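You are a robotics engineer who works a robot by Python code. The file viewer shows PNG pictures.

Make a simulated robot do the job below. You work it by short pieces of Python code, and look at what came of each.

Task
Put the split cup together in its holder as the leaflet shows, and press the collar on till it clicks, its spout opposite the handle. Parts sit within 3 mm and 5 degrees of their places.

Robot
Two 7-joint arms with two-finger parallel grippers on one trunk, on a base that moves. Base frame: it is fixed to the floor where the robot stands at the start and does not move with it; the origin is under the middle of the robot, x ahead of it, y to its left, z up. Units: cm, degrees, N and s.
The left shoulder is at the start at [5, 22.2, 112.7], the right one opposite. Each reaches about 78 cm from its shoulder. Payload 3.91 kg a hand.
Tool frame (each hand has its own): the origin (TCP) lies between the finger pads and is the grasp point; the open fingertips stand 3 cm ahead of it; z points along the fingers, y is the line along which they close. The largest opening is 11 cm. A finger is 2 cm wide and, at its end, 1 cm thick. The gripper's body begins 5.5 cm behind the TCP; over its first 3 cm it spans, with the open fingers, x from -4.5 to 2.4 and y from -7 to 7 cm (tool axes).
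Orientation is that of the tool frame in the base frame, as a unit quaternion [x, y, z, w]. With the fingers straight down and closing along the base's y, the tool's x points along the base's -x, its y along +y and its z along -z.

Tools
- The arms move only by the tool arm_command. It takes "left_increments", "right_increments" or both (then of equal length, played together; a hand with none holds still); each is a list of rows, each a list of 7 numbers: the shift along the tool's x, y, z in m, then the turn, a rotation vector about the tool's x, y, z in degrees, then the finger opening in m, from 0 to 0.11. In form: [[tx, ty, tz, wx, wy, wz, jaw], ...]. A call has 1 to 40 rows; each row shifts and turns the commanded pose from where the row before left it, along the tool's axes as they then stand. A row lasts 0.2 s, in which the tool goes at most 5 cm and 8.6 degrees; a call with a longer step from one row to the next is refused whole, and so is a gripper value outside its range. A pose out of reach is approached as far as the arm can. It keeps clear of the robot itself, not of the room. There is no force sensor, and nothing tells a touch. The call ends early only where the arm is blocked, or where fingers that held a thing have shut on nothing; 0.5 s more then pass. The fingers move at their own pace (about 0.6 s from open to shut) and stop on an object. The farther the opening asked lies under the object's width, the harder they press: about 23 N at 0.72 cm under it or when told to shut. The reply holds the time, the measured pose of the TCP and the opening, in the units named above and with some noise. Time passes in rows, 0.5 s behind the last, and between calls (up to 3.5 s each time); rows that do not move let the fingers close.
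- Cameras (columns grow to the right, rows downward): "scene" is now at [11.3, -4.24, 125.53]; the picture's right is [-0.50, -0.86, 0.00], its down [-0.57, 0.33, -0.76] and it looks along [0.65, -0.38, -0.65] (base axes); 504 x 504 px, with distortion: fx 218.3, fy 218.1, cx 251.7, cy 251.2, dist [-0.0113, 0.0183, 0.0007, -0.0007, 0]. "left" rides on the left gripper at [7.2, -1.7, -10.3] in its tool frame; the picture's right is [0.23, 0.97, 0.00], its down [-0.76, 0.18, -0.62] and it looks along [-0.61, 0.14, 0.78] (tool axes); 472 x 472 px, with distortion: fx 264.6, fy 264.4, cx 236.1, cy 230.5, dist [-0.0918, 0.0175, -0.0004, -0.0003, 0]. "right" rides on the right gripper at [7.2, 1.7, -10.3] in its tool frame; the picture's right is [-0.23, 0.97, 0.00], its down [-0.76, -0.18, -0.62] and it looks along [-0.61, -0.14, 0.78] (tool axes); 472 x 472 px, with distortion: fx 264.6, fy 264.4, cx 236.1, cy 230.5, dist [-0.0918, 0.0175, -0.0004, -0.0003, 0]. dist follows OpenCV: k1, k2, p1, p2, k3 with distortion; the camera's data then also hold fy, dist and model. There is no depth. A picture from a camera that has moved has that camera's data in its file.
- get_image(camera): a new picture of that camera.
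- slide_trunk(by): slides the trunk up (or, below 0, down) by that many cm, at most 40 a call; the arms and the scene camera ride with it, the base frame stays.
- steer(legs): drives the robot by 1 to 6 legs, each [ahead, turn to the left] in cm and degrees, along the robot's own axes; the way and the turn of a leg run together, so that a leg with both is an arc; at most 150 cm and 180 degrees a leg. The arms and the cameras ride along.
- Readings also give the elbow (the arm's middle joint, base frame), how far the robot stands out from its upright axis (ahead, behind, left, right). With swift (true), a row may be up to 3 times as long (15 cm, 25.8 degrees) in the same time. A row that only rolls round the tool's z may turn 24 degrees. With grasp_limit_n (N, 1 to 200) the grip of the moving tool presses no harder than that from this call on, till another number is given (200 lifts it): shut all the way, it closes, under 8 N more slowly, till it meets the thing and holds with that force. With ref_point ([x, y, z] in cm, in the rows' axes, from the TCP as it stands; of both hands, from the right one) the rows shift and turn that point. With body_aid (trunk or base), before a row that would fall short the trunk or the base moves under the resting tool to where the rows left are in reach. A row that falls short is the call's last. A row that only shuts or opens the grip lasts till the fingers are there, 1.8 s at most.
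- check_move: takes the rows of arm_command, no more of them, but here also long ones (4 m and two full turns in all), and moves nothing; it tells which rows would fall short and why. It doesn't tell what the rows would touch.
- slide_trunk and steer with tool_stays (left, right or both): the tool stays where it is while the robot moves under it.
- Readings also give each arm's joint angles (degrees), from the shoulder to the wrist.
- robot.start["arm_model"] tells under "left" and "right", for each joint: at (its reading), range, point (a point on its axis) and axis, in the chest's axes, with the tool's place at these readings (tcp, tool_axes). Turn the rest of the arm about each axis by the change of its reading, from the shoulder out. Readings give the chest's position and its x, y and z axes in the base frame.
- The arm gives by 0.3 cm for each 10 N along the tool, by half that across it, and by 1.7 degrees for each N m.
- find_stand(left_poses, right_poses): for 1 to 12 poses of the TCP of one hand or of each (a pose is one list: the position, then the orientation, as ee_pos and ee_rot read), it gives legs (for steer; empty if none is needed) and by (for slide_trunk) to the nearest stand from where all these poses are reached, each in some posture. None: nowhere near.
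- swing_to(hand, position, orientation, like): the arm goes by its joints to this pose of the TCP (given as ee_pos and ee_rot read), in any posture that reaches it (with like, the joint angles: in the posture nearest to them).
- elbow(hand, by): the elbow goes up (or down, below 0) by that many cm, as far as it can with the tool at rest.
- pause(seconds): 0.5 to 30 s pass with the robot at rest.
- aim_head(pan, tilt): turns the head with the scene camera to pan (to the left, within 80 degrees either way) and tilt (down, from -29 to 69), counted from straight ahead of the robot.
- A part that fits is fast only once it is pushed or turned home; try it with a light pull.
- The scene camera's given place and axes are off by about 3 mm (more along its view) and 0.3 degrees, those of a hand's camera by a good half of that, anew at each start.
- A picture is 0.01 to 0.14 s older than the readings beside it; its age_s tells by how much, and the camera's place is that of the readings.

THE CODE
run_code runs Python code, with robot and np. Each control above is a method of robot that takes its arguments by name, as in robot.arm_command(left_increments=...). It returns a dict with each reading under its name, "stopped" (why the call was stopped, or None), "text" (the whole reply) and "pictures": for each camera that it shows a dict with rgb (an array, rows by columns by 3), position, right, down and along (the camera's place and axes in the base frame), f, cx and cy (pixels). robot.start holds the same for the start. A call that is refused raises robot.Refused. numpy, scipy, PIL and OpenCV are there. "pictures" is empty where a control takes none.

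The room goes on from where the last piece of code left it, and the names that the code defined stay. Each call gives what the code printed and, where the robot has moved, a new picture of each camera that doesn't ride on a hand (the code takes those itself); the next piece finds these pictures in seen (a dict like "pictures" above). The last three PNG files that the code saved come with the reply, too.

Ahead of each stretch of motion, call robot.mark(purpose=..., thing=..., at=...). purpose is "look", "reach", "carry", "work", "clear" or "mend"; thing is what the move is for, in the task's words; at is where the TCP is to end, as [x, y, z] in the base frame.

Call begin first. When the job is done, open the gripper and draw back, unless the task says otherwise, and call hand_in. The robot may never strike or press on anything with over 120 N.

Request:
begin()

```text
The code runs in /workdir/runs/start0.
time_s: 0.0
left_ee_pos: [39.56, -7.41, 112.38]
left_ee_rot: [-0.001, 1.0, -0.001, 0.001]
left_finger_gap: 11.0
left_joint angles: [110.6, -1.5, -79.4, 73.6, -72.4, 104.8, -100.6]
left_elbow: [32.93, 19.39, 123.35]
right_ee_pos: [32.48, -33.4, 117.16]
right_ee_rot: [0.0, 1.0, 0.0, 0.0]
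right_finger_gap: 11.0
right_joint angles: [-4.0, 121.7, 31.3, 107.8, -51.1, 101.7, -147.9]
right_elbow: [8.05, -46.62, 128.79]
trunk travel left (down, up): [-36.9, 11.4]
robot x, y, heading: [-0.13, 0.26, -0.2]
stands out: [44.2, 29.3, 29.3, 54.4]
chest position: [-0.03, 0.03, 112.61]
chest axes: [[1.0, 0.0, 0.0], [0.0, 1.0, 0.0], [0.0, 0.0, 1.0]]
head pan, tilt: [-30.1, 40.9]
at 0 s; pictures: scene
```

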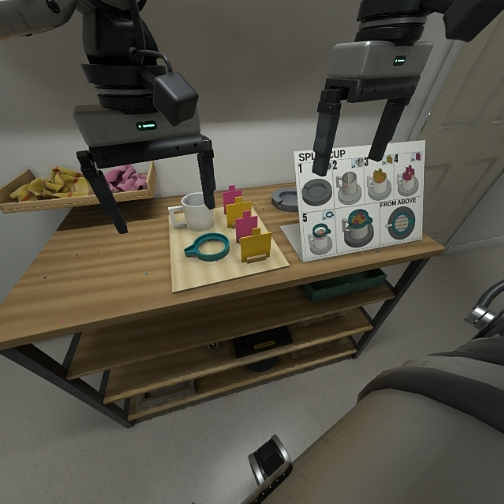

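```python
from PIL import Image
import cv2, json
print(robot.start.keys())
print(robot.start['text'])
print(robot.start['arm_model'])
P={}
for c in ['scene','left','right']:
    r=robot.get_image(camera=c)
    P[c]=r['pictures'][c]
    print({k:v for k,v in P[c].items() if k!='rgb'})
def save(p,name,box=None,s=2):
    im=Image.fromarray(p['rgb'] if isinstance(p,dict) else p)
    if box: im=im.crop(box)
    im=im.resize((int(im.width*s),int(im.height*s)),Image.LANCZOS)
    im.save(name)
save(P['scene'],'a.png',(150,130,450,310),5)
save(P['left'],'b.png',None,2)
save(P['right'],'c.png',None,2)
```

```text
dict_keys(['stopped', 'text', 'time_s', 'left_ee_pos', 'left_ee_rot', 'left_finger_gap', 'left_joint angles', 'left_elbow', 'right_ee_pos', 'right_ee_rot', 'right_finger_gap', 'right_joint angles', 'right_elbow', 'trunk travel left (down, up)', 'robot x, y, heading', 'stands out', 'chest position', 'chest axes', 'head pan, tilt', 'pictures', 'arm_model'])
time_s: 0.0
left_ee_pos: [39.56, -7.41, 112.38]
left_ee_rot: [-0.001, 1.0, -0.001, 0.001]
left_finger_gap: 11.0
left_joint angles: [110.6, -1.5, -79.4, 73.6, -72.4, 104.8, -100.6]
left_elbow: [32.93, 19.39, 123.35]
right_ee_pos: [32.48, -33.4, 117.16]
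right_ee_rot: [0.0, 1.0, 0.0, 0.0]
right_finger_gap: 11.0
right_joint angles: [-4.0, 121.7, 31.3, 107.8, -51.1, 101.7, -147.9]
right_elbow: [8.05, -46.62, 128.79]
trunk travel left (down, up): [-36.9, 11.4]
robot x, y, heading: [-0.13, 0.26, -0.2]
stands out: [44.2, 29.3, 29.3, 54.4]
chest position: [-0.03, 0.03, 112.61]
chest axes: [[1.0, 0.0, 0.0], [0.0, 1.0, 0.0], [0.0, 0.0, 1.0]]
head pan, tilt: [-30.1, 40.9]
{'left': {'at': [110.6, -1.51, -79.44, 73.61, -72.42, 104.75, -100.56], 'range': [[-66.0, 170.0], [-23.0, 147.0], [-147.0, 147.0], [2.0, 144.0], [-164.0, 164.0], [-115.0, 115.0], [-172.0, 172.0]], 'point': [[5.0, 15.78, 0.0], [5.0, 22.22, 0.0], [13.35, 21.99, 3.14], [32.67, 19.48, 10.79], [36.16, 11.22, 13.73], [39.67, -7.39, 18.72], [39.67, -7.39, 13.22]], 'axis': [[0.0, -1.0, 0.0], [-0.3518, 0.0, 0.9361], [-0.9357, 0.0263, -0.3517], [0.3414, -0.1832, -0.9219], [-0.1789, 0.9502, -0.2551], [0.9828, 0.1849, -0.0004], [0.0003, 0.0005, 1.0]], 'slides': [False, False, False, False, False, False, False], 'tcp': [39.66, -7.4, -0.28], 'tool_axes': [[-1.0, -0.0017, 0.0003], [-0.0017, 1.0, -0.0005], [-0.0003, -0.0005, -1.0]]}, 'right': {'at': [-3.99, 121.66, 31.33, 107.85, -51.06, 101.73, -147.92], 'range': [[-66.0, 170.0], [-23.0, 147.0], [-147.0, 147.0], [2.0, 144.0], [-164.0, 164.0], [-115.0, 115.0], [-172.0, 172.0]], 'point': [[5.0, -15.78, 0.0], [5.0, -22.22, 0.0], [5.33, -29.82, 4.68], [7.85, -47.01, 16.35], [16.11, -43.66, 19.45], [32.35, -33.46, 23.43], [32.35, -33.47, 17.93]], 'axis': [[0.0, -1.0, 0.0], [-0.9976, 0.0, 0.0696], [0.0365, -0.8511, 0.5237], [-0.4681, 0.4484, 0.7615], [0.8292, 0.5207, 0.2032], [-0.5318, 0.8469, -0.0001], [-0.0001, -0.0002, -1.0]], 'slides': [False, False, False, False, False, False, False], 'tcp': [32.34, -33.47, 4.43], 'tool_axes':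 [[-1.0, -0.0008, 0.0001], [-0.0008, 1.0, -0.0002], [-0.0001, -0.0002, -1.0]]}}
{'position': array([ 11.3 ,  -4.24, 125.53]), 'right': array([-0.5021, -0.8648,  0.    ]), 'down': array([-0.5661,  0.3287, -0.7559]), 'along': array([ 0.6537, -0.3796, -0.6546]), 'f': 218.3, 'cx': 251.7, 'cy': 251.2, 'fy': 218.1, 'dist': array([-0.0113,  0.0183,  0.0007, -0.0007,  0.    ]), 'model': 'radial', 'age_s': 0.033}
{'position': array([ 32.42,  -9.22, 122.7 ]), 'right': array([-2.282e-01,  9.736e-01, -4.000e-04]), 'down': array([0.7616, 0.1789, 0.6229]), 'along': array([ 0.6065,  0.1418, -0.7823]), 'f': 264.6, 'cx': 236.1, 'cy': 230.5, 'fy': 264.4, 'dist': array([-0.0918,  0.0175, -0.0004, -0.0003,  0.    ]), 'model': 'radial', 'age_s': 0.025}
{'position': array([ 25.1 , -31.63, 127.52]), 'right': array([ 0.2264,  0.974 , -0.0011]), 'down': array([ 0.7613, -0.1763,  0.624 ]), 'along': array([ 0.6076, -0.1422, -0.7815]), 'f': 264.6, 'cx': 236.1, 'cy': 230.5, 'fy': 264.4, 'dist': array([-0.0918,  0.0175, -0.0004, -0.0003,  0.    ]), 'model': 'radial', 'age_s': 0.02}
at 0 s; pictures: a.png, b.png, c.png
```

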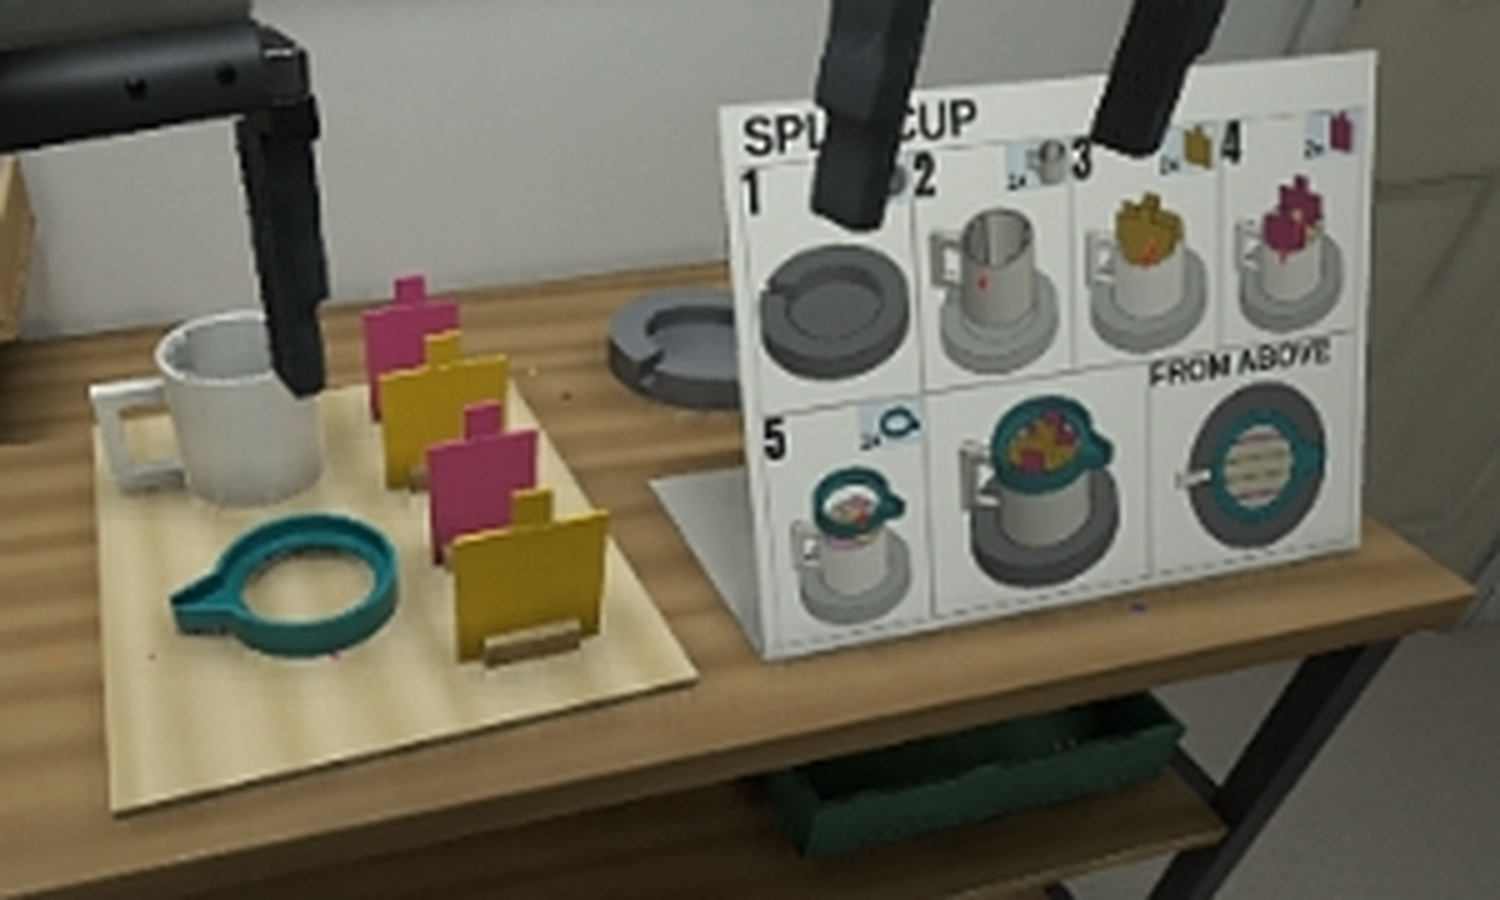

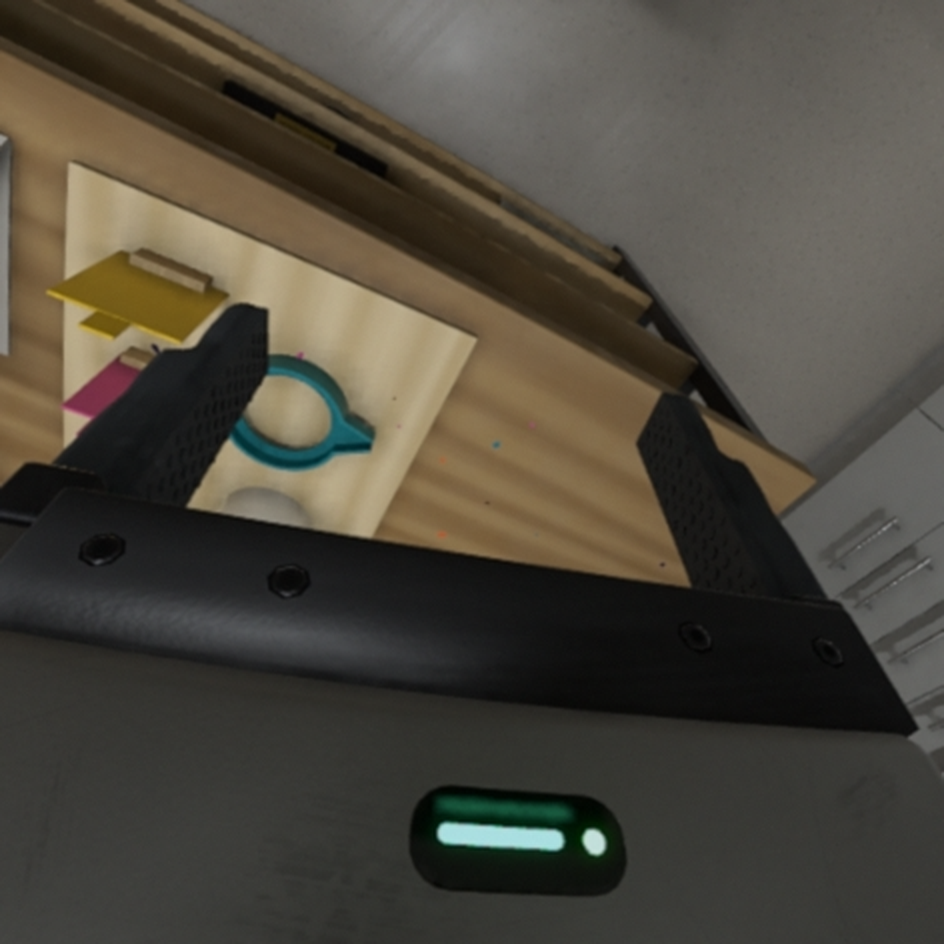

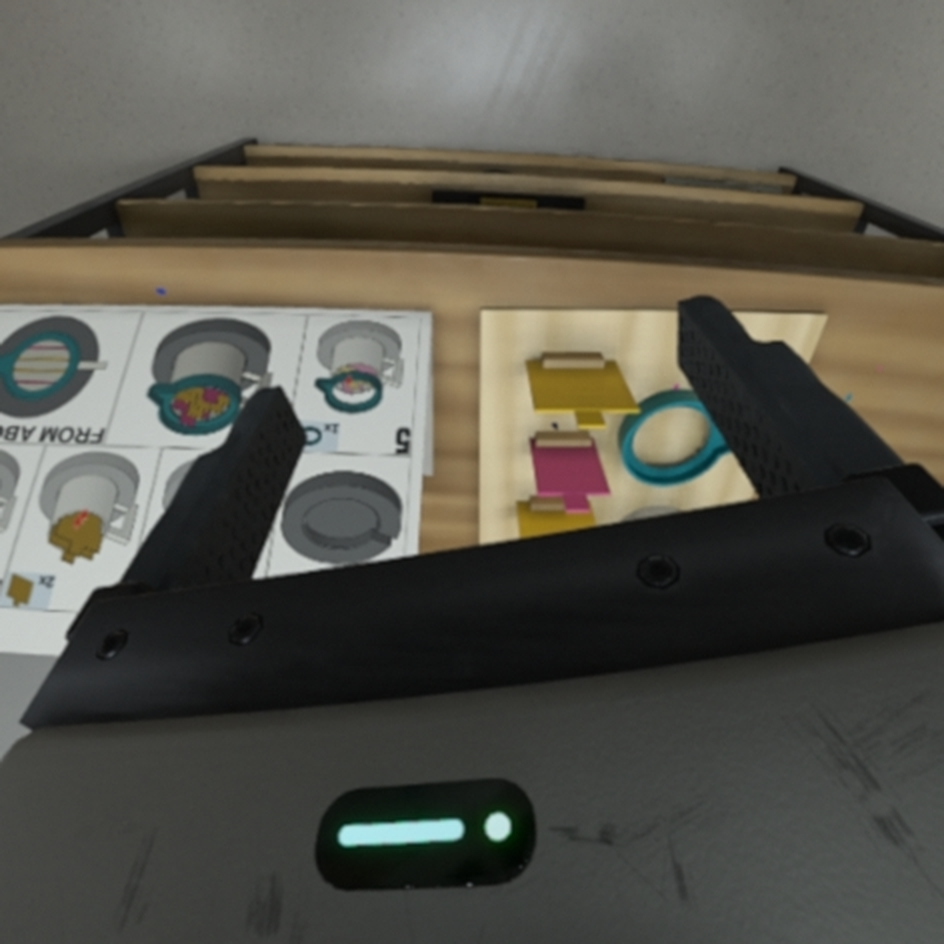

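```python
from scipy.spatial.transform import Rotation as Rot
from scipy.optimize import least_squares
def grab(c,n=8):
    ps=[robot.get_image(camera=c)['pictures'][c] for i in range(n)]
    p=dict(ps[-1]); 
    p['f32']=np.mean([q['rgb'].astype(np.float32) for q in ps],0)
    p['rgb']=p['f32'].round().astype(np.uint8)
    for k in ['position','right','down','along']:
        p[k]=np.mean([q[k] for q in ps],0)
    p['pstd']=np.std([q['position'] for q in ps],0)
    return p
def KD(p): return np.array([[p['f'],0,p['cx']],[0,p['fy'],p['cy']],[0,0,1.]]),np.array(p['dist'],float)
def RM(p):
    M=np.array([p['right'],p['down'],p['along']],float)
    u,s,v=np.linalg.svd(M); return u@v
def proj(p,X):
    X=np.atleast_2d(np.array(X,float)); K,D=KD(p)
    Xc=(X-p['position'])@RM(p).T
    uv,_=cv2.projectPoints(Xc,np.zeros(3),np.zeros(3),K,D)
    return uv[:,0]
def ray(p,uv):
    K,D=KD(p); uv=np.atleast_2d(np.array(uv,float))
    n=cv2.undistortPointsIter(uv[:,None],K,D,None,None,(3,50,1e-9))[:,0]
    d=np.c_[n,np.ones(len(n))]@RM(p)
    return d/np.linalg.norm(d,axis=1,keepdims=True)
def onz(p,uv,z):
    d=ray(p,uv); t=(z-p['position'][2])/d[:,2]
    return p['position']+d*t[:,None]
def tri(obs):
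    A=np.zeros((3,3));b=np.zeros(3)
    for p,uv in obs:
        d=ray(p,uv)[0];M=np.eye(3)-np.outer(d,d);A+=M;b+=M@p['position']
    X=np.linalg.solve(A,b)
    return X,[np.round(proj(p,X)[0]-uv,1) for p,uv in obs]
np.set_printoptions(precision=2,suppress=True,linewidth=150)
S0=grab('scene',12);L0=grab('left',12);R0=grab('right',12)
print(S0['pstd'],L0['pstd'],R0['pstd'])
r=robot.get_image(camera='scene'); print(r['text'])
save(S0,'a.png',(285,135,435,265),10)
save(S0,'b.png',(160,175,310,295),10)
im=Image.fromarray(R0['rgb']).crop((0,140,230,330)).rotate(180).resize((230*6,190*6),Image.LANCZOS); im.save('c.png')
```

```text
[0. 0. 0.] [0. 0. 0.] [0. 0. 0.]
taken
at 0 s; pictures: a.png, b.png, c.png
```

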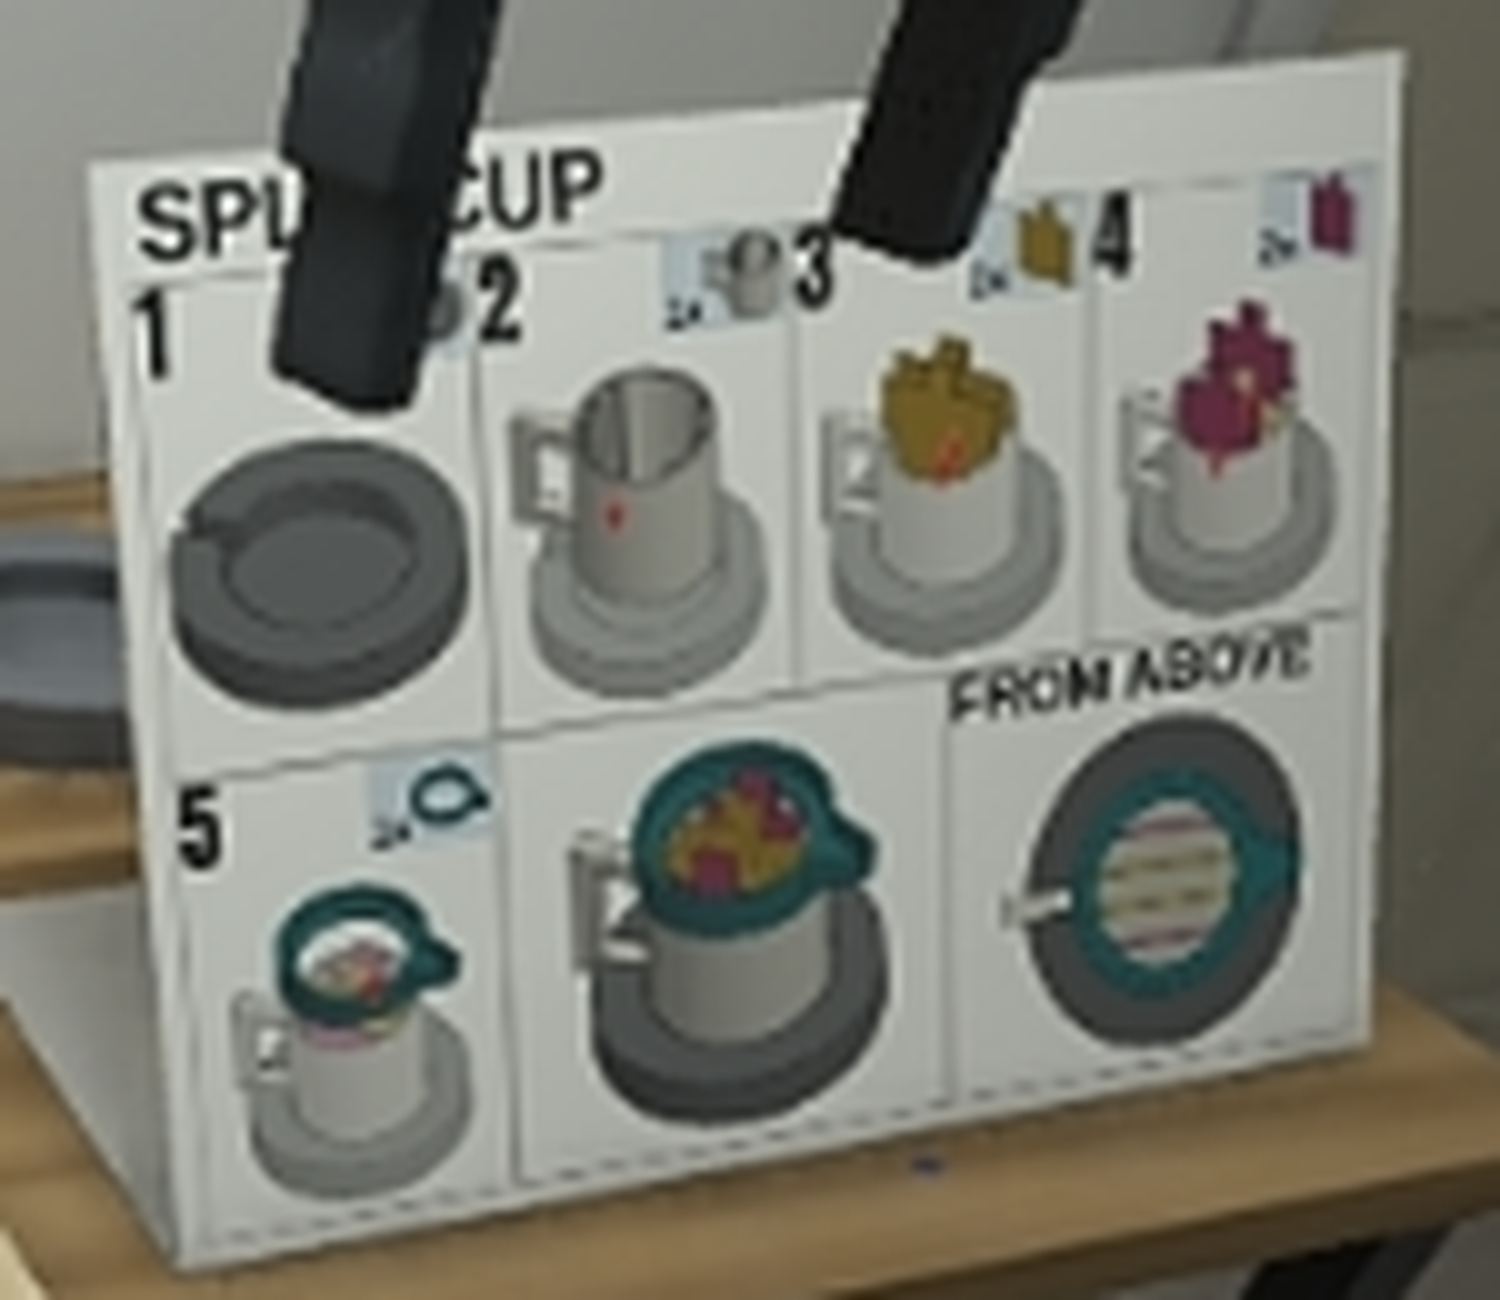

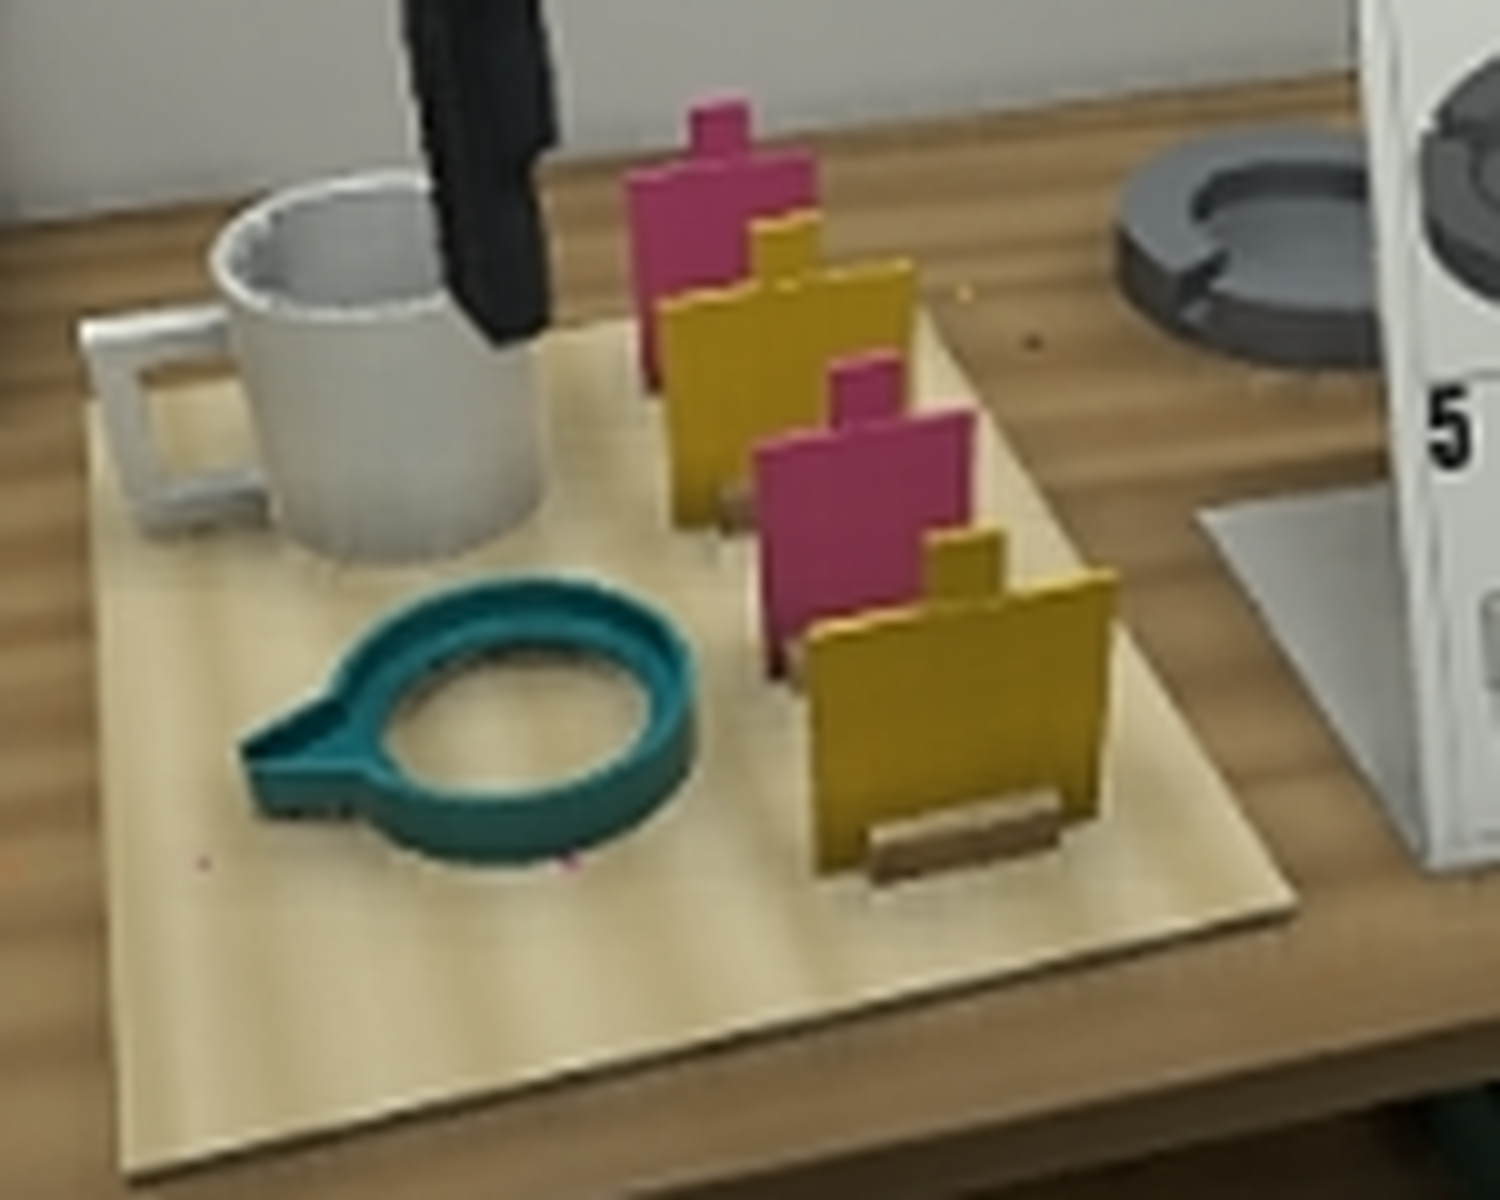

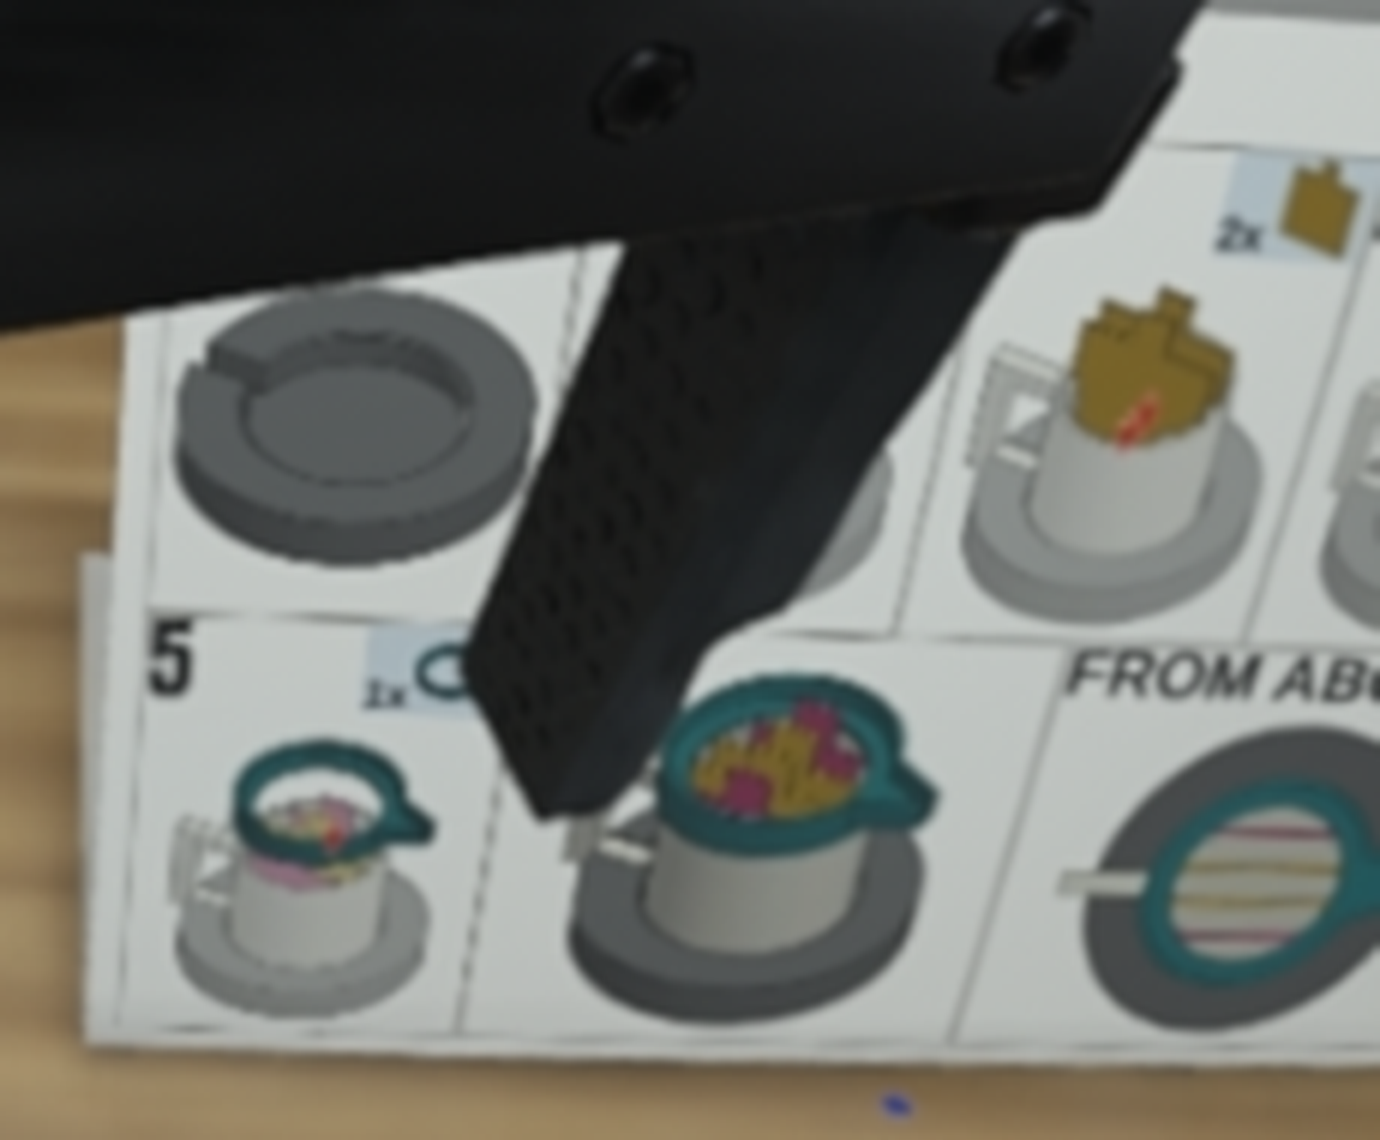

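```python
def zoom(p,name,box,s=8,step=10,pts=None,lines=None,gain=1.0,gamma=1.0,grid=True):
    a=(p.get('f32',p['rgb']) if isinstance(p,dict) else p).astype(np.float32)
    x0,y0,x1,y1=box
    # output pixel (i,j) <-> source coordinate x0+i/s (pixel centres at integers)
    M=np.array([[1/s,0,x0],[0,1/s,y0]],float)
    im=cv2.warpAffine(a,M,(int((x1-x0)*s),int((y1-y0)*s)),flags=cv2.INTER_CUBIC|cv2.WARP_INVERSE_MAP)
    im=np.ascontiguousarray(np.clip(255*(np.clip(im*gain,0,255)/255)**gamma,0,255).astype(np.uint8))
    if grid:
        for x in range(int(np.ceil(x0/step))*step,int(x1),step):
            X=int((x-x0)*s); cv2.line(im,(X,0),(X,10),(255,0,0),1); cv2.putText(im,str(x),(X+2,22),0,0.45,(255,0,0),1)
            for y in range(int(np.ceil(y0/step))*step,int(y1),step):
                cv2.circle(im,(X,int((y-y0)*s)),1,(255,0,0),-1)
        for y in range(int(np.ceil(y0/step))*step,int(y1),step):
            Y=int((y-y0)*s); cv2.line(im,(0,Y),(10,Y),(255,0,0),1); cv2.putText(im,str(y),(12,Y+4),0,0.45,(255,0,0),1)
    if lines is not None:
        for l in lines:
            q=((np.array(l)-[x0,y0])*s*16).round().astype(np.int32)
            cv2.polylines(im,[q],False,(0,255,0),1,cv2.LINE_AA,4)
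    if pts is not None:
        for q in pts:
            cv2.circle(im,(int(round((q[0]-x0)*s)),int(round((q[1]-y0)*s))),2,(0,0,255),-1)
    Image.fromarray(im).save(name)
zoom(S0,'a.png',(160,175,310,295),10)
zoom(L0,'b.png',(0,60,280,280),5)
zoom(R0,'c.png',(200,140,440,280),6)
```

```text
at 0 s; pictures: a.png, b.png, c.png
```

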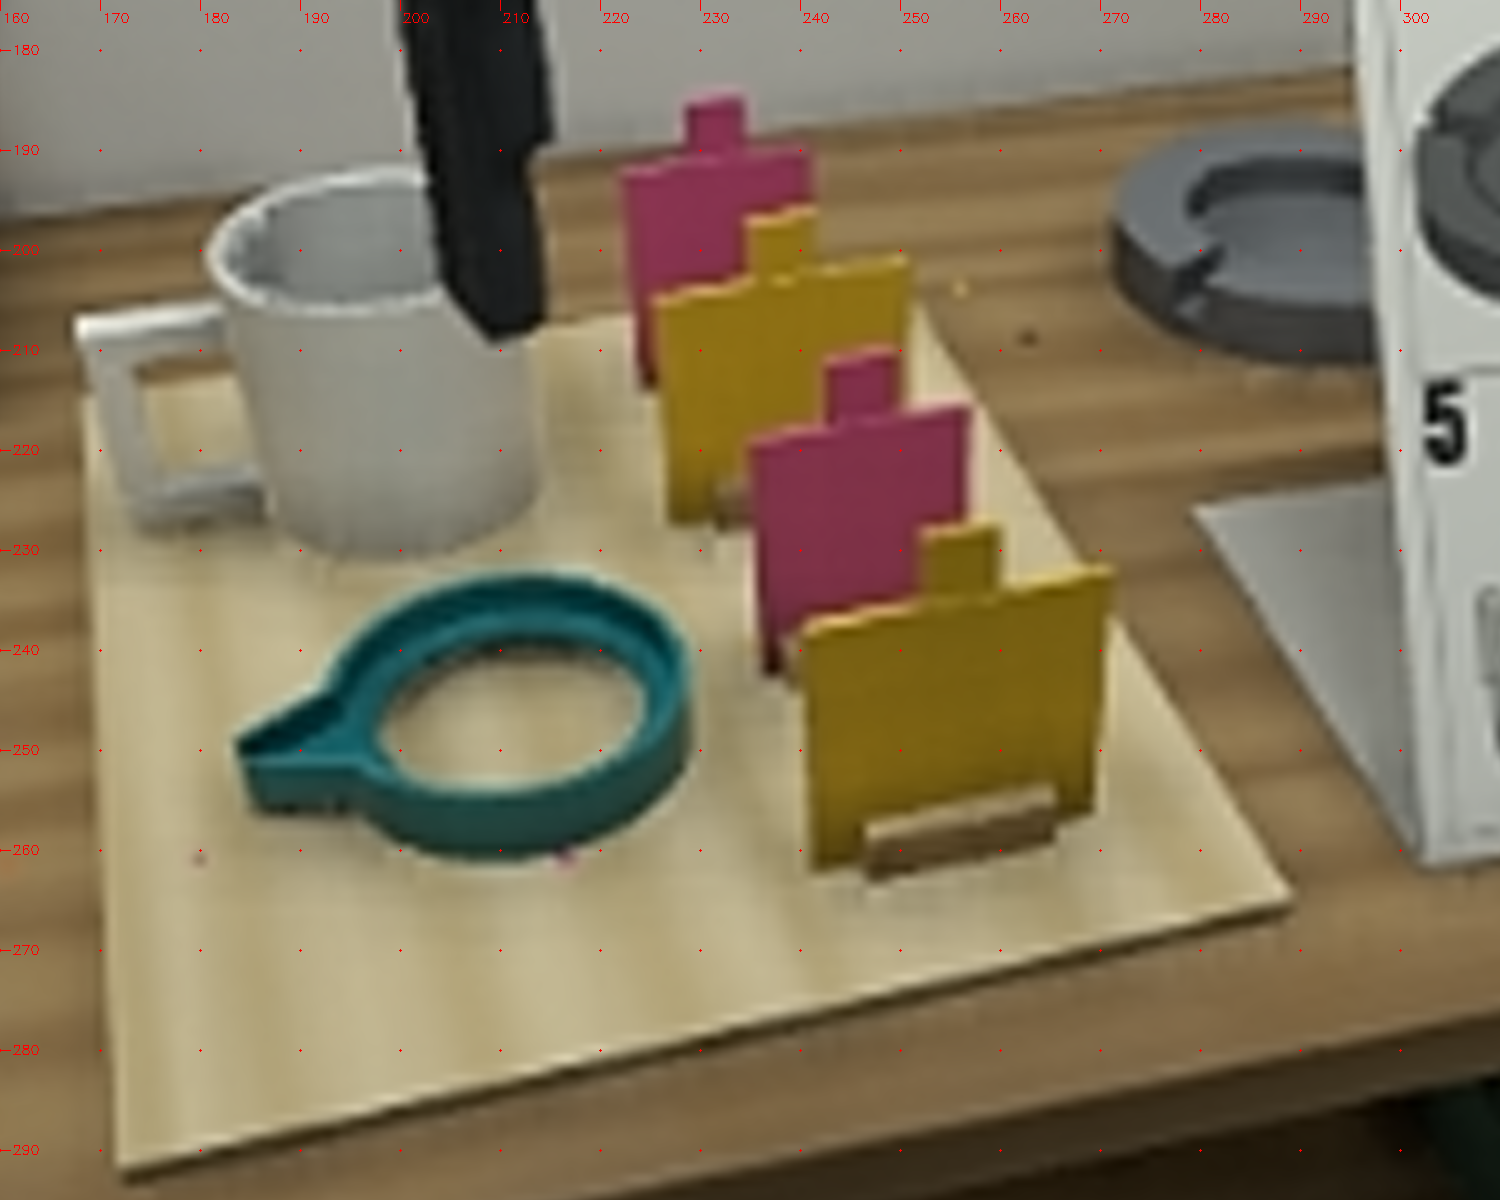

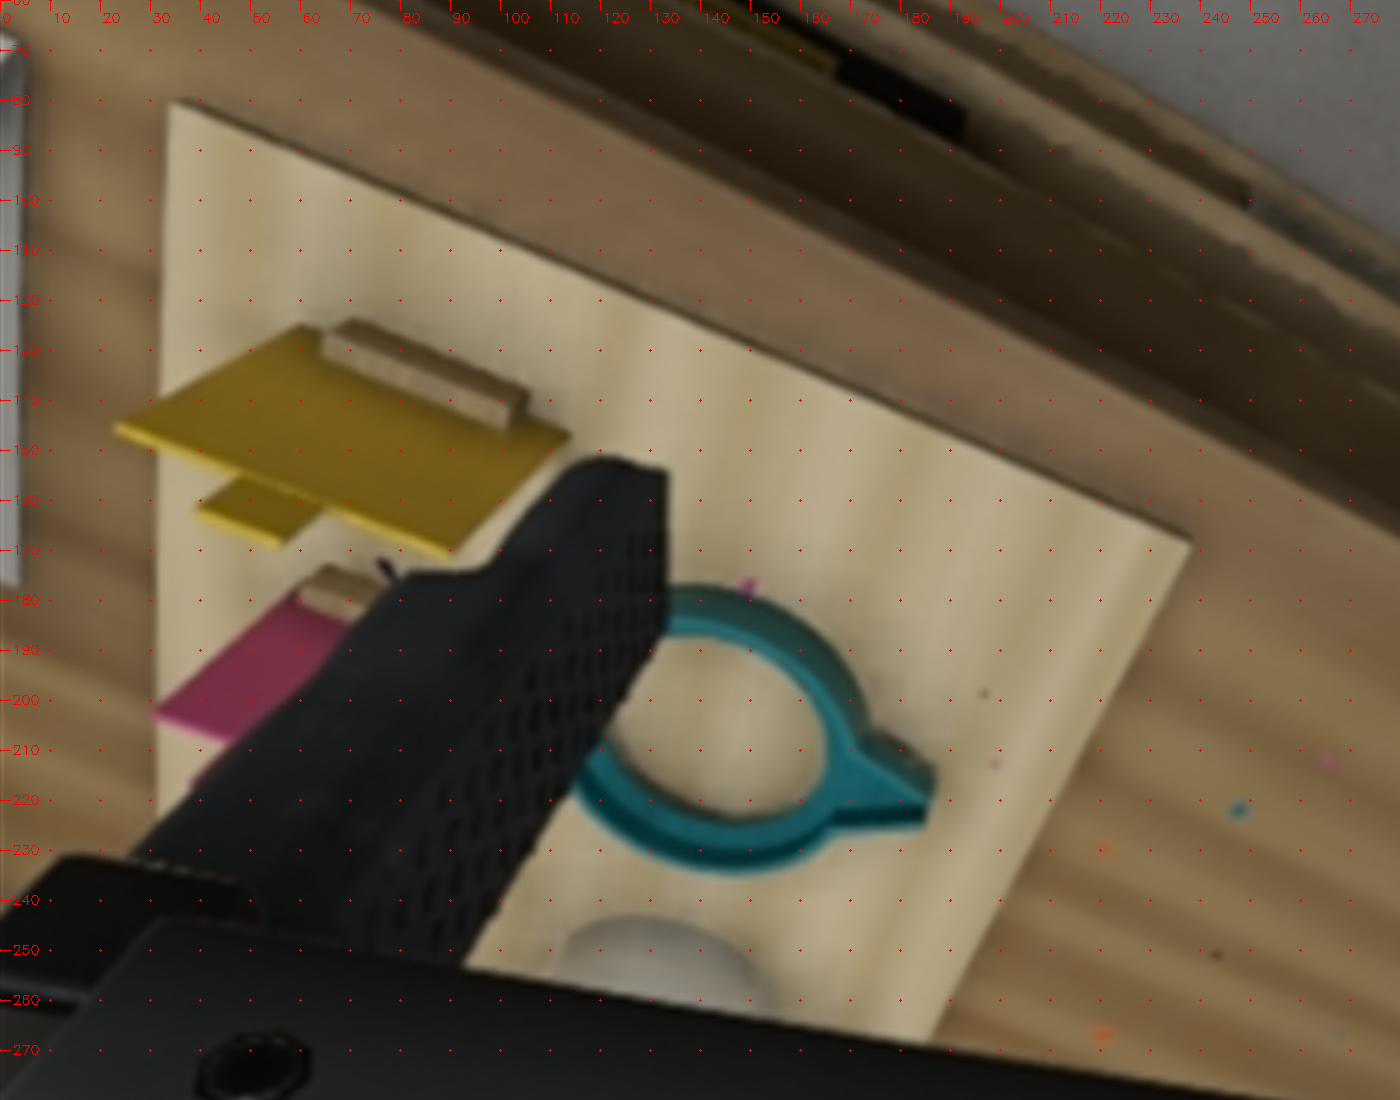

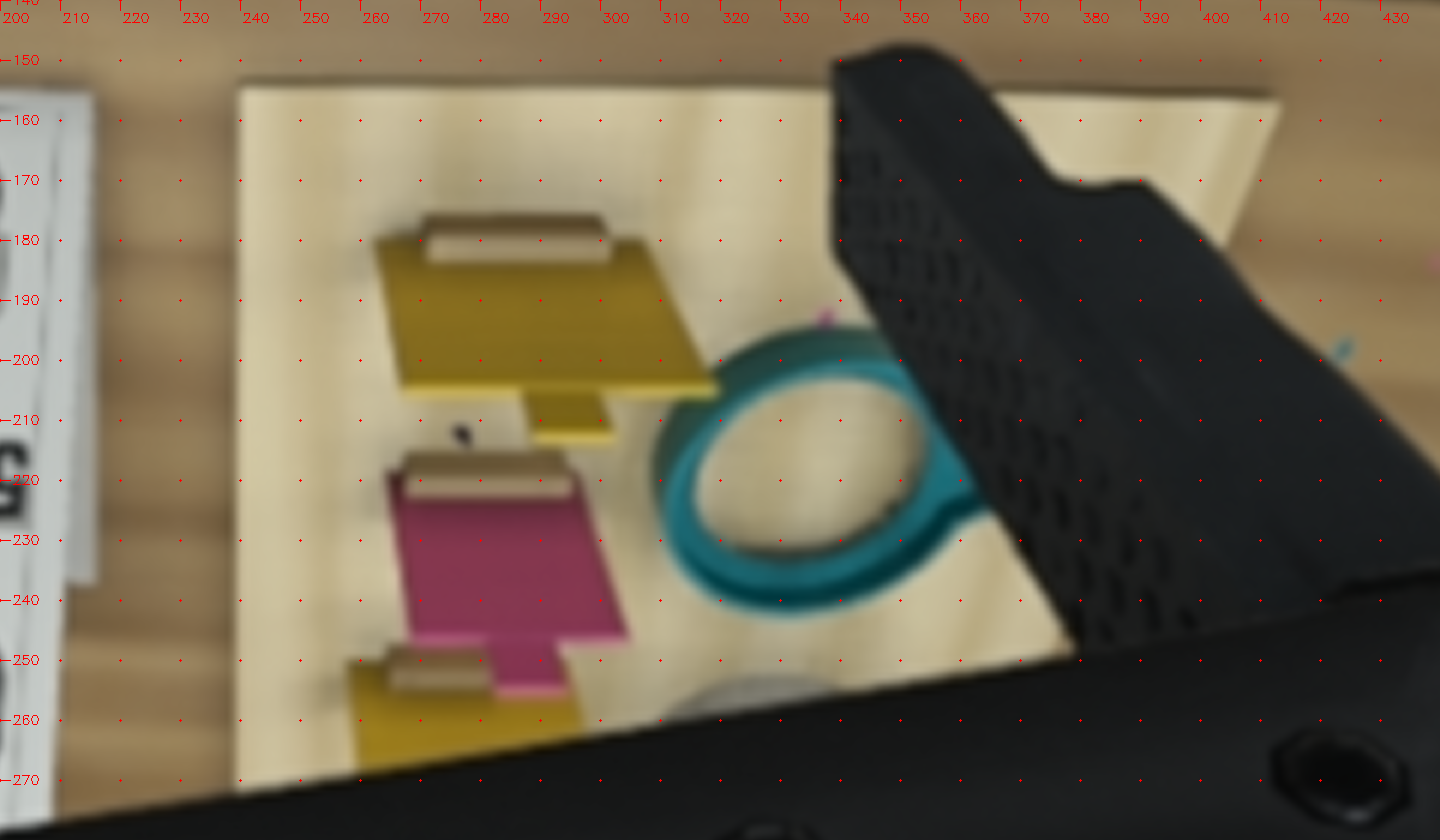

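```python
def s_(x,y): return (S0,np.array([160+x/10,175+y/10]))
def l_(x,y): return (L0,np.array([x/5,60+y/5]))
def r_(x,y): return (R0,np.array([200+x/6,140+y/6]))
F={'trayFR':[s_(1294,896),l_(170,102),r_(239,87)],
'trayFL':[s_(117,1167),l_(1193,544),r_(1283,100)],
'Y1topR':[s_(1114,570),l_(113,428),r_(401,391)],
'Y1topL':[s_(801,626),l_(450,555),r_(720,391)],
'Y1botR':[s_(1095,812),l_(300,323),r_(373,238)],
'Y1botL':[s_(810,872),l_(573,433),r_(642,239)],
'Y1tabR':[s_(1000,524),l_(194,513),r_(532,439)],
'Y1tabL':[s_(920,536),l_(281,545),r_(615,439)],
'P1topR':[s_(972,407),l_(150,714),r_(411,640)],
'P1topL':[s_(748,442),r_(630,639)],
'P1tabR':[s_(897,350),r_(495,691)],
'P1tabL':[s_(824,361),r_(568,690)],
'speck':[s_(567,858),l_(748,587),r_(826,318)],
'speck2':[s_(200,859),l_(995,764)],
'leafBL':[s_(1422,866),r_(95,93)],
'leafback':[s_(1192,510),r_(98,585)],
'spout':[s_(237,745),l_(925,826)],
}
X={}
for k,o in F.items():
    X[k],e=tri(o);print(k,X[k],e)
```

```text
trayFR [ 43.35 -35.17  83.21] [array([ 0.8, -0.1]), array([ 1.6, -0.9]), array([0.4, 1.4])]
trayFL [50.19 -4.42 83.41] [array([ 0.3, -0.3]), array([ 1.5, -1.2]), array([-0.5,  1.1])]
Y1topR [ 48.83 -32.16  92.15] [array([ 0.6, -0.6]), array([ 2.5, -1.2]), array([-0.1,  0.8])]
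Y1topL [ 50.59 -23.84  92.3 ] [array([ 0.6, -0.6]), array([ 2.2, -0.9]), array([-0.2,  0.7])]
Y1botR [ 48.98 -32.22  83.34] [array([ 0.5, -0.3]), array([ 1.5, -1. ]), array([0.1, 1.1])]
Y1botL [ 50.87 -24.    83.31] [array([ 0.7, -0.2]), array([ 1.7, -0.7]), array([0.1, 1. ])]
Y1tabR [ 49.6  -29.08  94.22] [array([ 0.6, -0.7]), array([ 2.5, -0.9]), array([-0.1,  0.6])]
Y1tabL [ 49.99 -26.99  94.32] [array([ 0.7, -0.6]), array([ 2.4, -0.7]), array([-0.1,  0.5])]
P1topR [ 57.72 -33.25  92.07] [array([ 0.6, -0.8]), array([ 2.6, -1. ]), array([-0.1,  0.4])]
P1topL [ 59.48 -26.68  91.72] [array([0.1, 0.1]), array([0.1, 0.2])]
P1tabR [ 58.52 -31.02  93.93] [array([0.1, 0.1]), array([0.1, 0.1])]
P1tabL [ 58.94 -28.92  93.97] [array([0.1, 0.1]), array([0.1, 0.2])]
speck [ 55.02 -18.35  83.27] [array([ 0.4, -0.6]), array([ 1.8, -1.1]), array([-0.4,  0.8])]
speck2 [61.52 -9.46 81.94] [array([ 0.4, -0. ]), array([0.5, 0.3])]
leafBL [ 42.75 -39.33  82.64] [array([0.7, 0.4]), array([0.9, 1.1])]
leafback [ 61.58 -44.69  81.96] [array([0.2, 0.1]), array([0.2, 0.3])]
spout [ 63.39 -11.56  84.02] [array([ 0.4, -0. ]), array([0.6, 0.3])]
at 0 s; pictures: none, as the robot has not moved
```

```python
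def sz(x,y,z): return onz(S0,[160+x/10,175+y/10],z)[0]
print('cup rim', [sz(*q,92.5) for q in [(207,255),(350,313),(400,169),(250,297),(270,189)]])
print('cup bottom',[sz(*q,83.1) for q in [(270,515),(380,556),(480,532),(540,475)]])
print('handle',sz(76,322,90),sz(130,525,84),sz(220,310,90))
print('holder top',[sz(*q,85) for q in [(1112,220),(1300,122),(1300,312),(1175,275),(1195,290),(1170,150)]])
print('holder in',[sz(*q,85) for q in [(1187,205),(1300,155),(1330,277),(1210,243),(1228,256)]])
print('holder bot',[sz(*q,82.6) for q in [(1115,285),(1300,362),(1190,335)]])
print('Y2',sz(653,300,92.1),sz(912,258,92.1),'P2',sz(618,172,92.1),sz(815,147,92.1))
print('table back',sz(0,222,82.6),sz(1350,68,82.6))
print('table front', onz(S0,[[0,343],[445,249]],82.6))
print('leaf bottom', onz(S0,[[302.2,261.6],[421.5,239]],82.6))
print('collar', [sz(*q,85) for q in [(690,680),(530,571),(480,797),(335,690),(640,750)]])
# leaflet top: left edge lies in a vertical plane through the bottom corner along the base plate
a=X['leafBL'];u=X['leafback']-a;u[2]=0;u/=np.linalg.norm(u);n=np.cross(u,[0,0,1])
d=ray(S0,[293.3,150.8])[0];t=((a-S0['position'])@n)/(d@n);print('leaf top L',S0['position']+t*d)
T=S0['position']+t*d
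print(onz(S0,[425,139.5],T[2]), proj(R0,T))
zoom(S0,'a.png',(0,0,504,504),2.5,step=50)
```

```text
cup rim [array([ 76.79, -16.29,  92.5 ]), array([ 70.96, -18.98,  92.5 ]), array([ 79.52, -23.68,  92.5 ]), array([ 73.46, -16.65,  92.5 ]), array([ 80.28, -19.43,  92.5 ])]
cup bottom [array([ 75.95, -16.21,  83.1 ]), array([ 71.75, -18.64,  83.1 ]), array([ 71.38, -22.04,  83.1 ]), array([ 73.6 , -25.14,  83.1 ])]
handle [ 79.39 -12.21  90.  ] [ 76.35 -11.74  84.  ] [ 77.81 -16.48  90.  ]
holder top [array([ 76.43, -51.05,  85.  ]), array([ 79.91, -63.14,  85.  ]), array([ 66.8 , -52.99,  85.  ]), array([ 71.47, -50.6 ,  85.  ]), array([ 70.13, -50.57,  85.  ]), array([ 80.47, -56.71,  85.  ])]
holder in [array([ 76.  , -54.39,  85.  ]), array([ 77.35, -61.16,  85.  ]), array([ 68.37, -55.64,  85.  ]), array([ 72.9 , -53.29,  85.  ]), array([ 71.68, -53.26,  85.  ])]
holder bot [array([ 75.56, -50.77,  82.6 ]), array([ 67.02, -53.5 ,  82.6 ]), array([ 70.79, -51.06,  82.6 ])]
Y2 [ 67.73 -27.55  92.1 ] [ 66.06 -35.85  92.1 ] P2 [ 76.39 -30.26  92.1 ] [ 74.73 -36.97  92.1 ]
table back [103.7 -13.2  82.6] [ 87.54 -72.38  82.6 ]
table front [[ 55.2   28.18  82.6 ]
 [ 25.6  -80.49  82.6 ]]
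leaf bottom [[ 43.03 -39.31  82.6 ]
 [ 31.95 -79.44  82.6 ]]
collar [array([ 58.37, -23.79,  85.  ]), array([ 65.88, -21.81,  85.  ]), array([ 56.6 , -16.47,  85.  ]), array([ 63.21, -14.53,  85.  ]), array([ 56.2 , -21.17,  85.  ])]
leaf top L [ 57.49 -43.53 108.3 ]
[[ 46.37 -83.52 108.3 ]] [[205.81 336.  ]]
at 0 s; pictures: a.png
```

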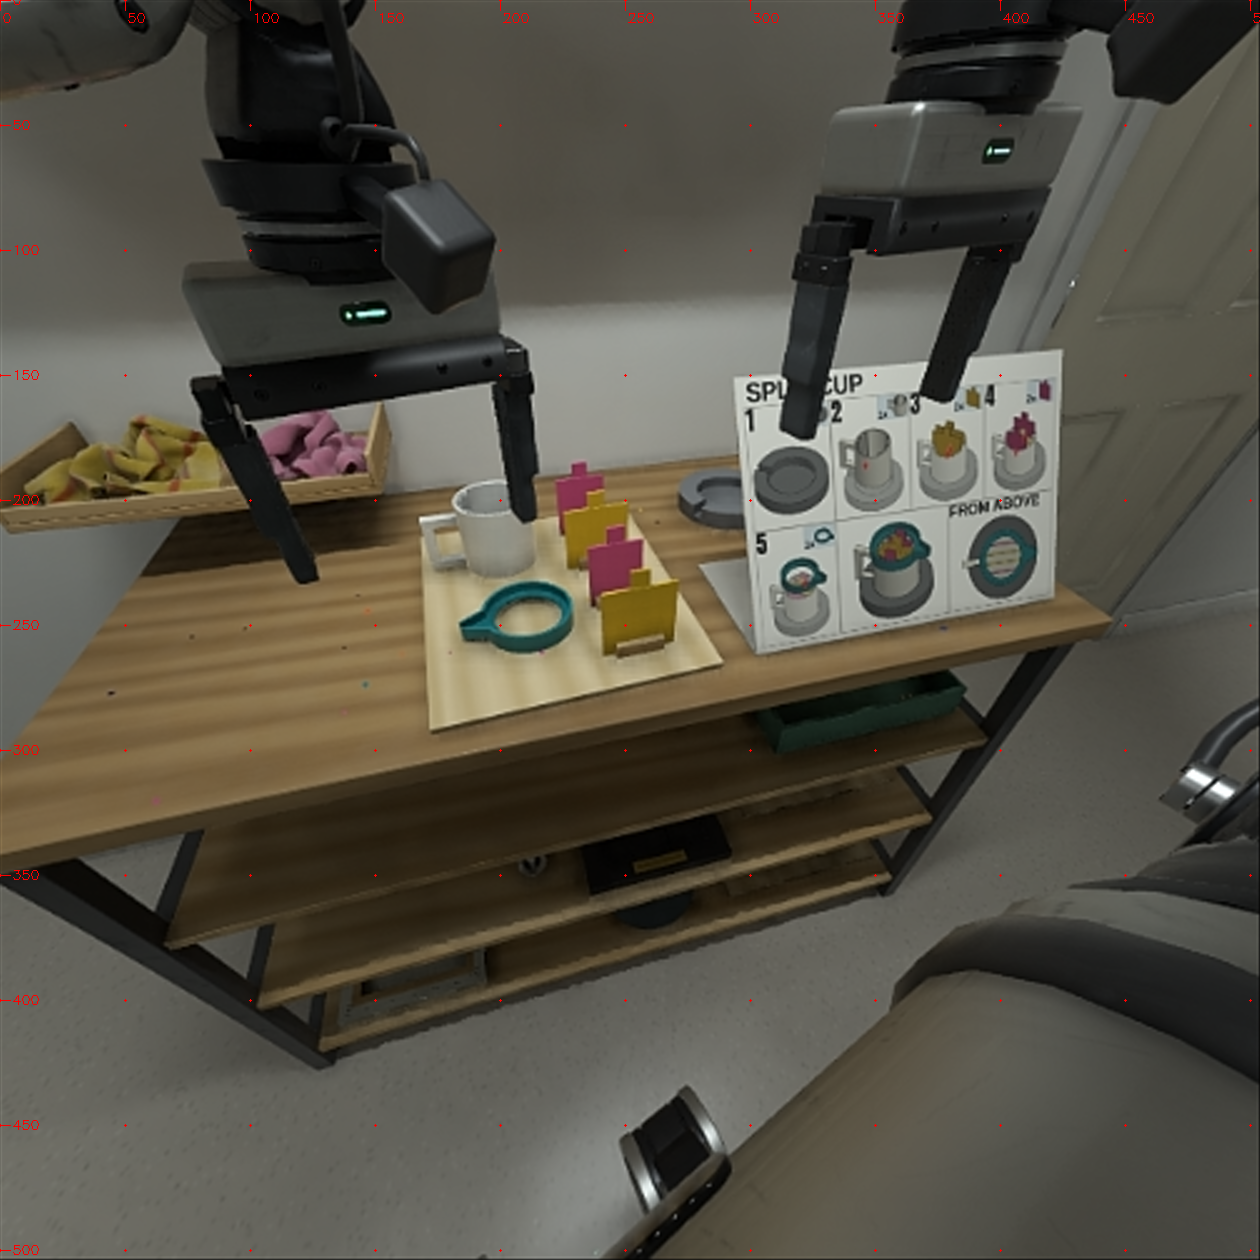

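```python
th=np.radians(-15.2);U=np.array([np.cos(th),np.sin(th),0]);V=np.array([-np.sin(th),np.cos(th),0])
def uv(X): X=np.atleast_2d(X); return np.c_[X@U,X@V,X[:,2]]
for z in (0,8,15): print('wheel',z,onz(S0,[[250,455],[275,435],[291,462]],z))
print('legs',uv(onz(S0,[[130,426],[356,357]],0)))
def qdown(yaw,lean=0):
    # yaw: heading of the tool's -x (0 = start orientation)
    return (Rot.from_euler('z',yaw,degrees=True)*Rot.from_quat([0,1,0,0])*Rot.from_euler('y',lean,degrees=True)).as_quat()
poses=[[75.5,-21,93,*qdown(-102)],[73.3,-58,93,*qdown(-71)],[73.3,-58,107,*qdown(-71)],[49.8,-28,95,*qdown(-102)],[75.5,-33.5,95,*qdown(-102)],[60,-19,87,*qdown(-30)]]
for k in ('left_poses','right_poses'):
    try:
        r=robot.find_stand(**{k:[list(map(float,p)) for p in poses]});print(k,r['text'])
    except Exception as e: print(e)
zoom(S0,'a.png',(200,380,360,504),7,step=20,gamma=0.6)
```

```text
wheel 0 [[ 23.45 -10.53   0.  ]
 [ 23.4  -23.31   0.  ]
 [ 13.17 -24.21   0.  ]]
wheel 8 [[ 22.68 -10.13   8.  ]
 [ 22.63 -22.09   8.  ]
 [ 13.05 -22.94   8.  ]]
wheel 15 [[ 22.    -9.78  15.  ]
 [ 21.95 -21.03  15.  ]
 [ 12.95 -21.82  15.  ]]
legs [[ 49.02  46.19   0.  ]
 [ 48.87 -71.85   0.  ]]
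left_poses legs: [[0.0, -78.7], [38.24, 0.0], [0.0, -11.3]]
by: 0.0
right_poses legs: [[0.0, -76.0], [30.92, 0.0], [0.0, 136.0]]
by: 0.0
at 0 s; pictures: scene, a.png
```

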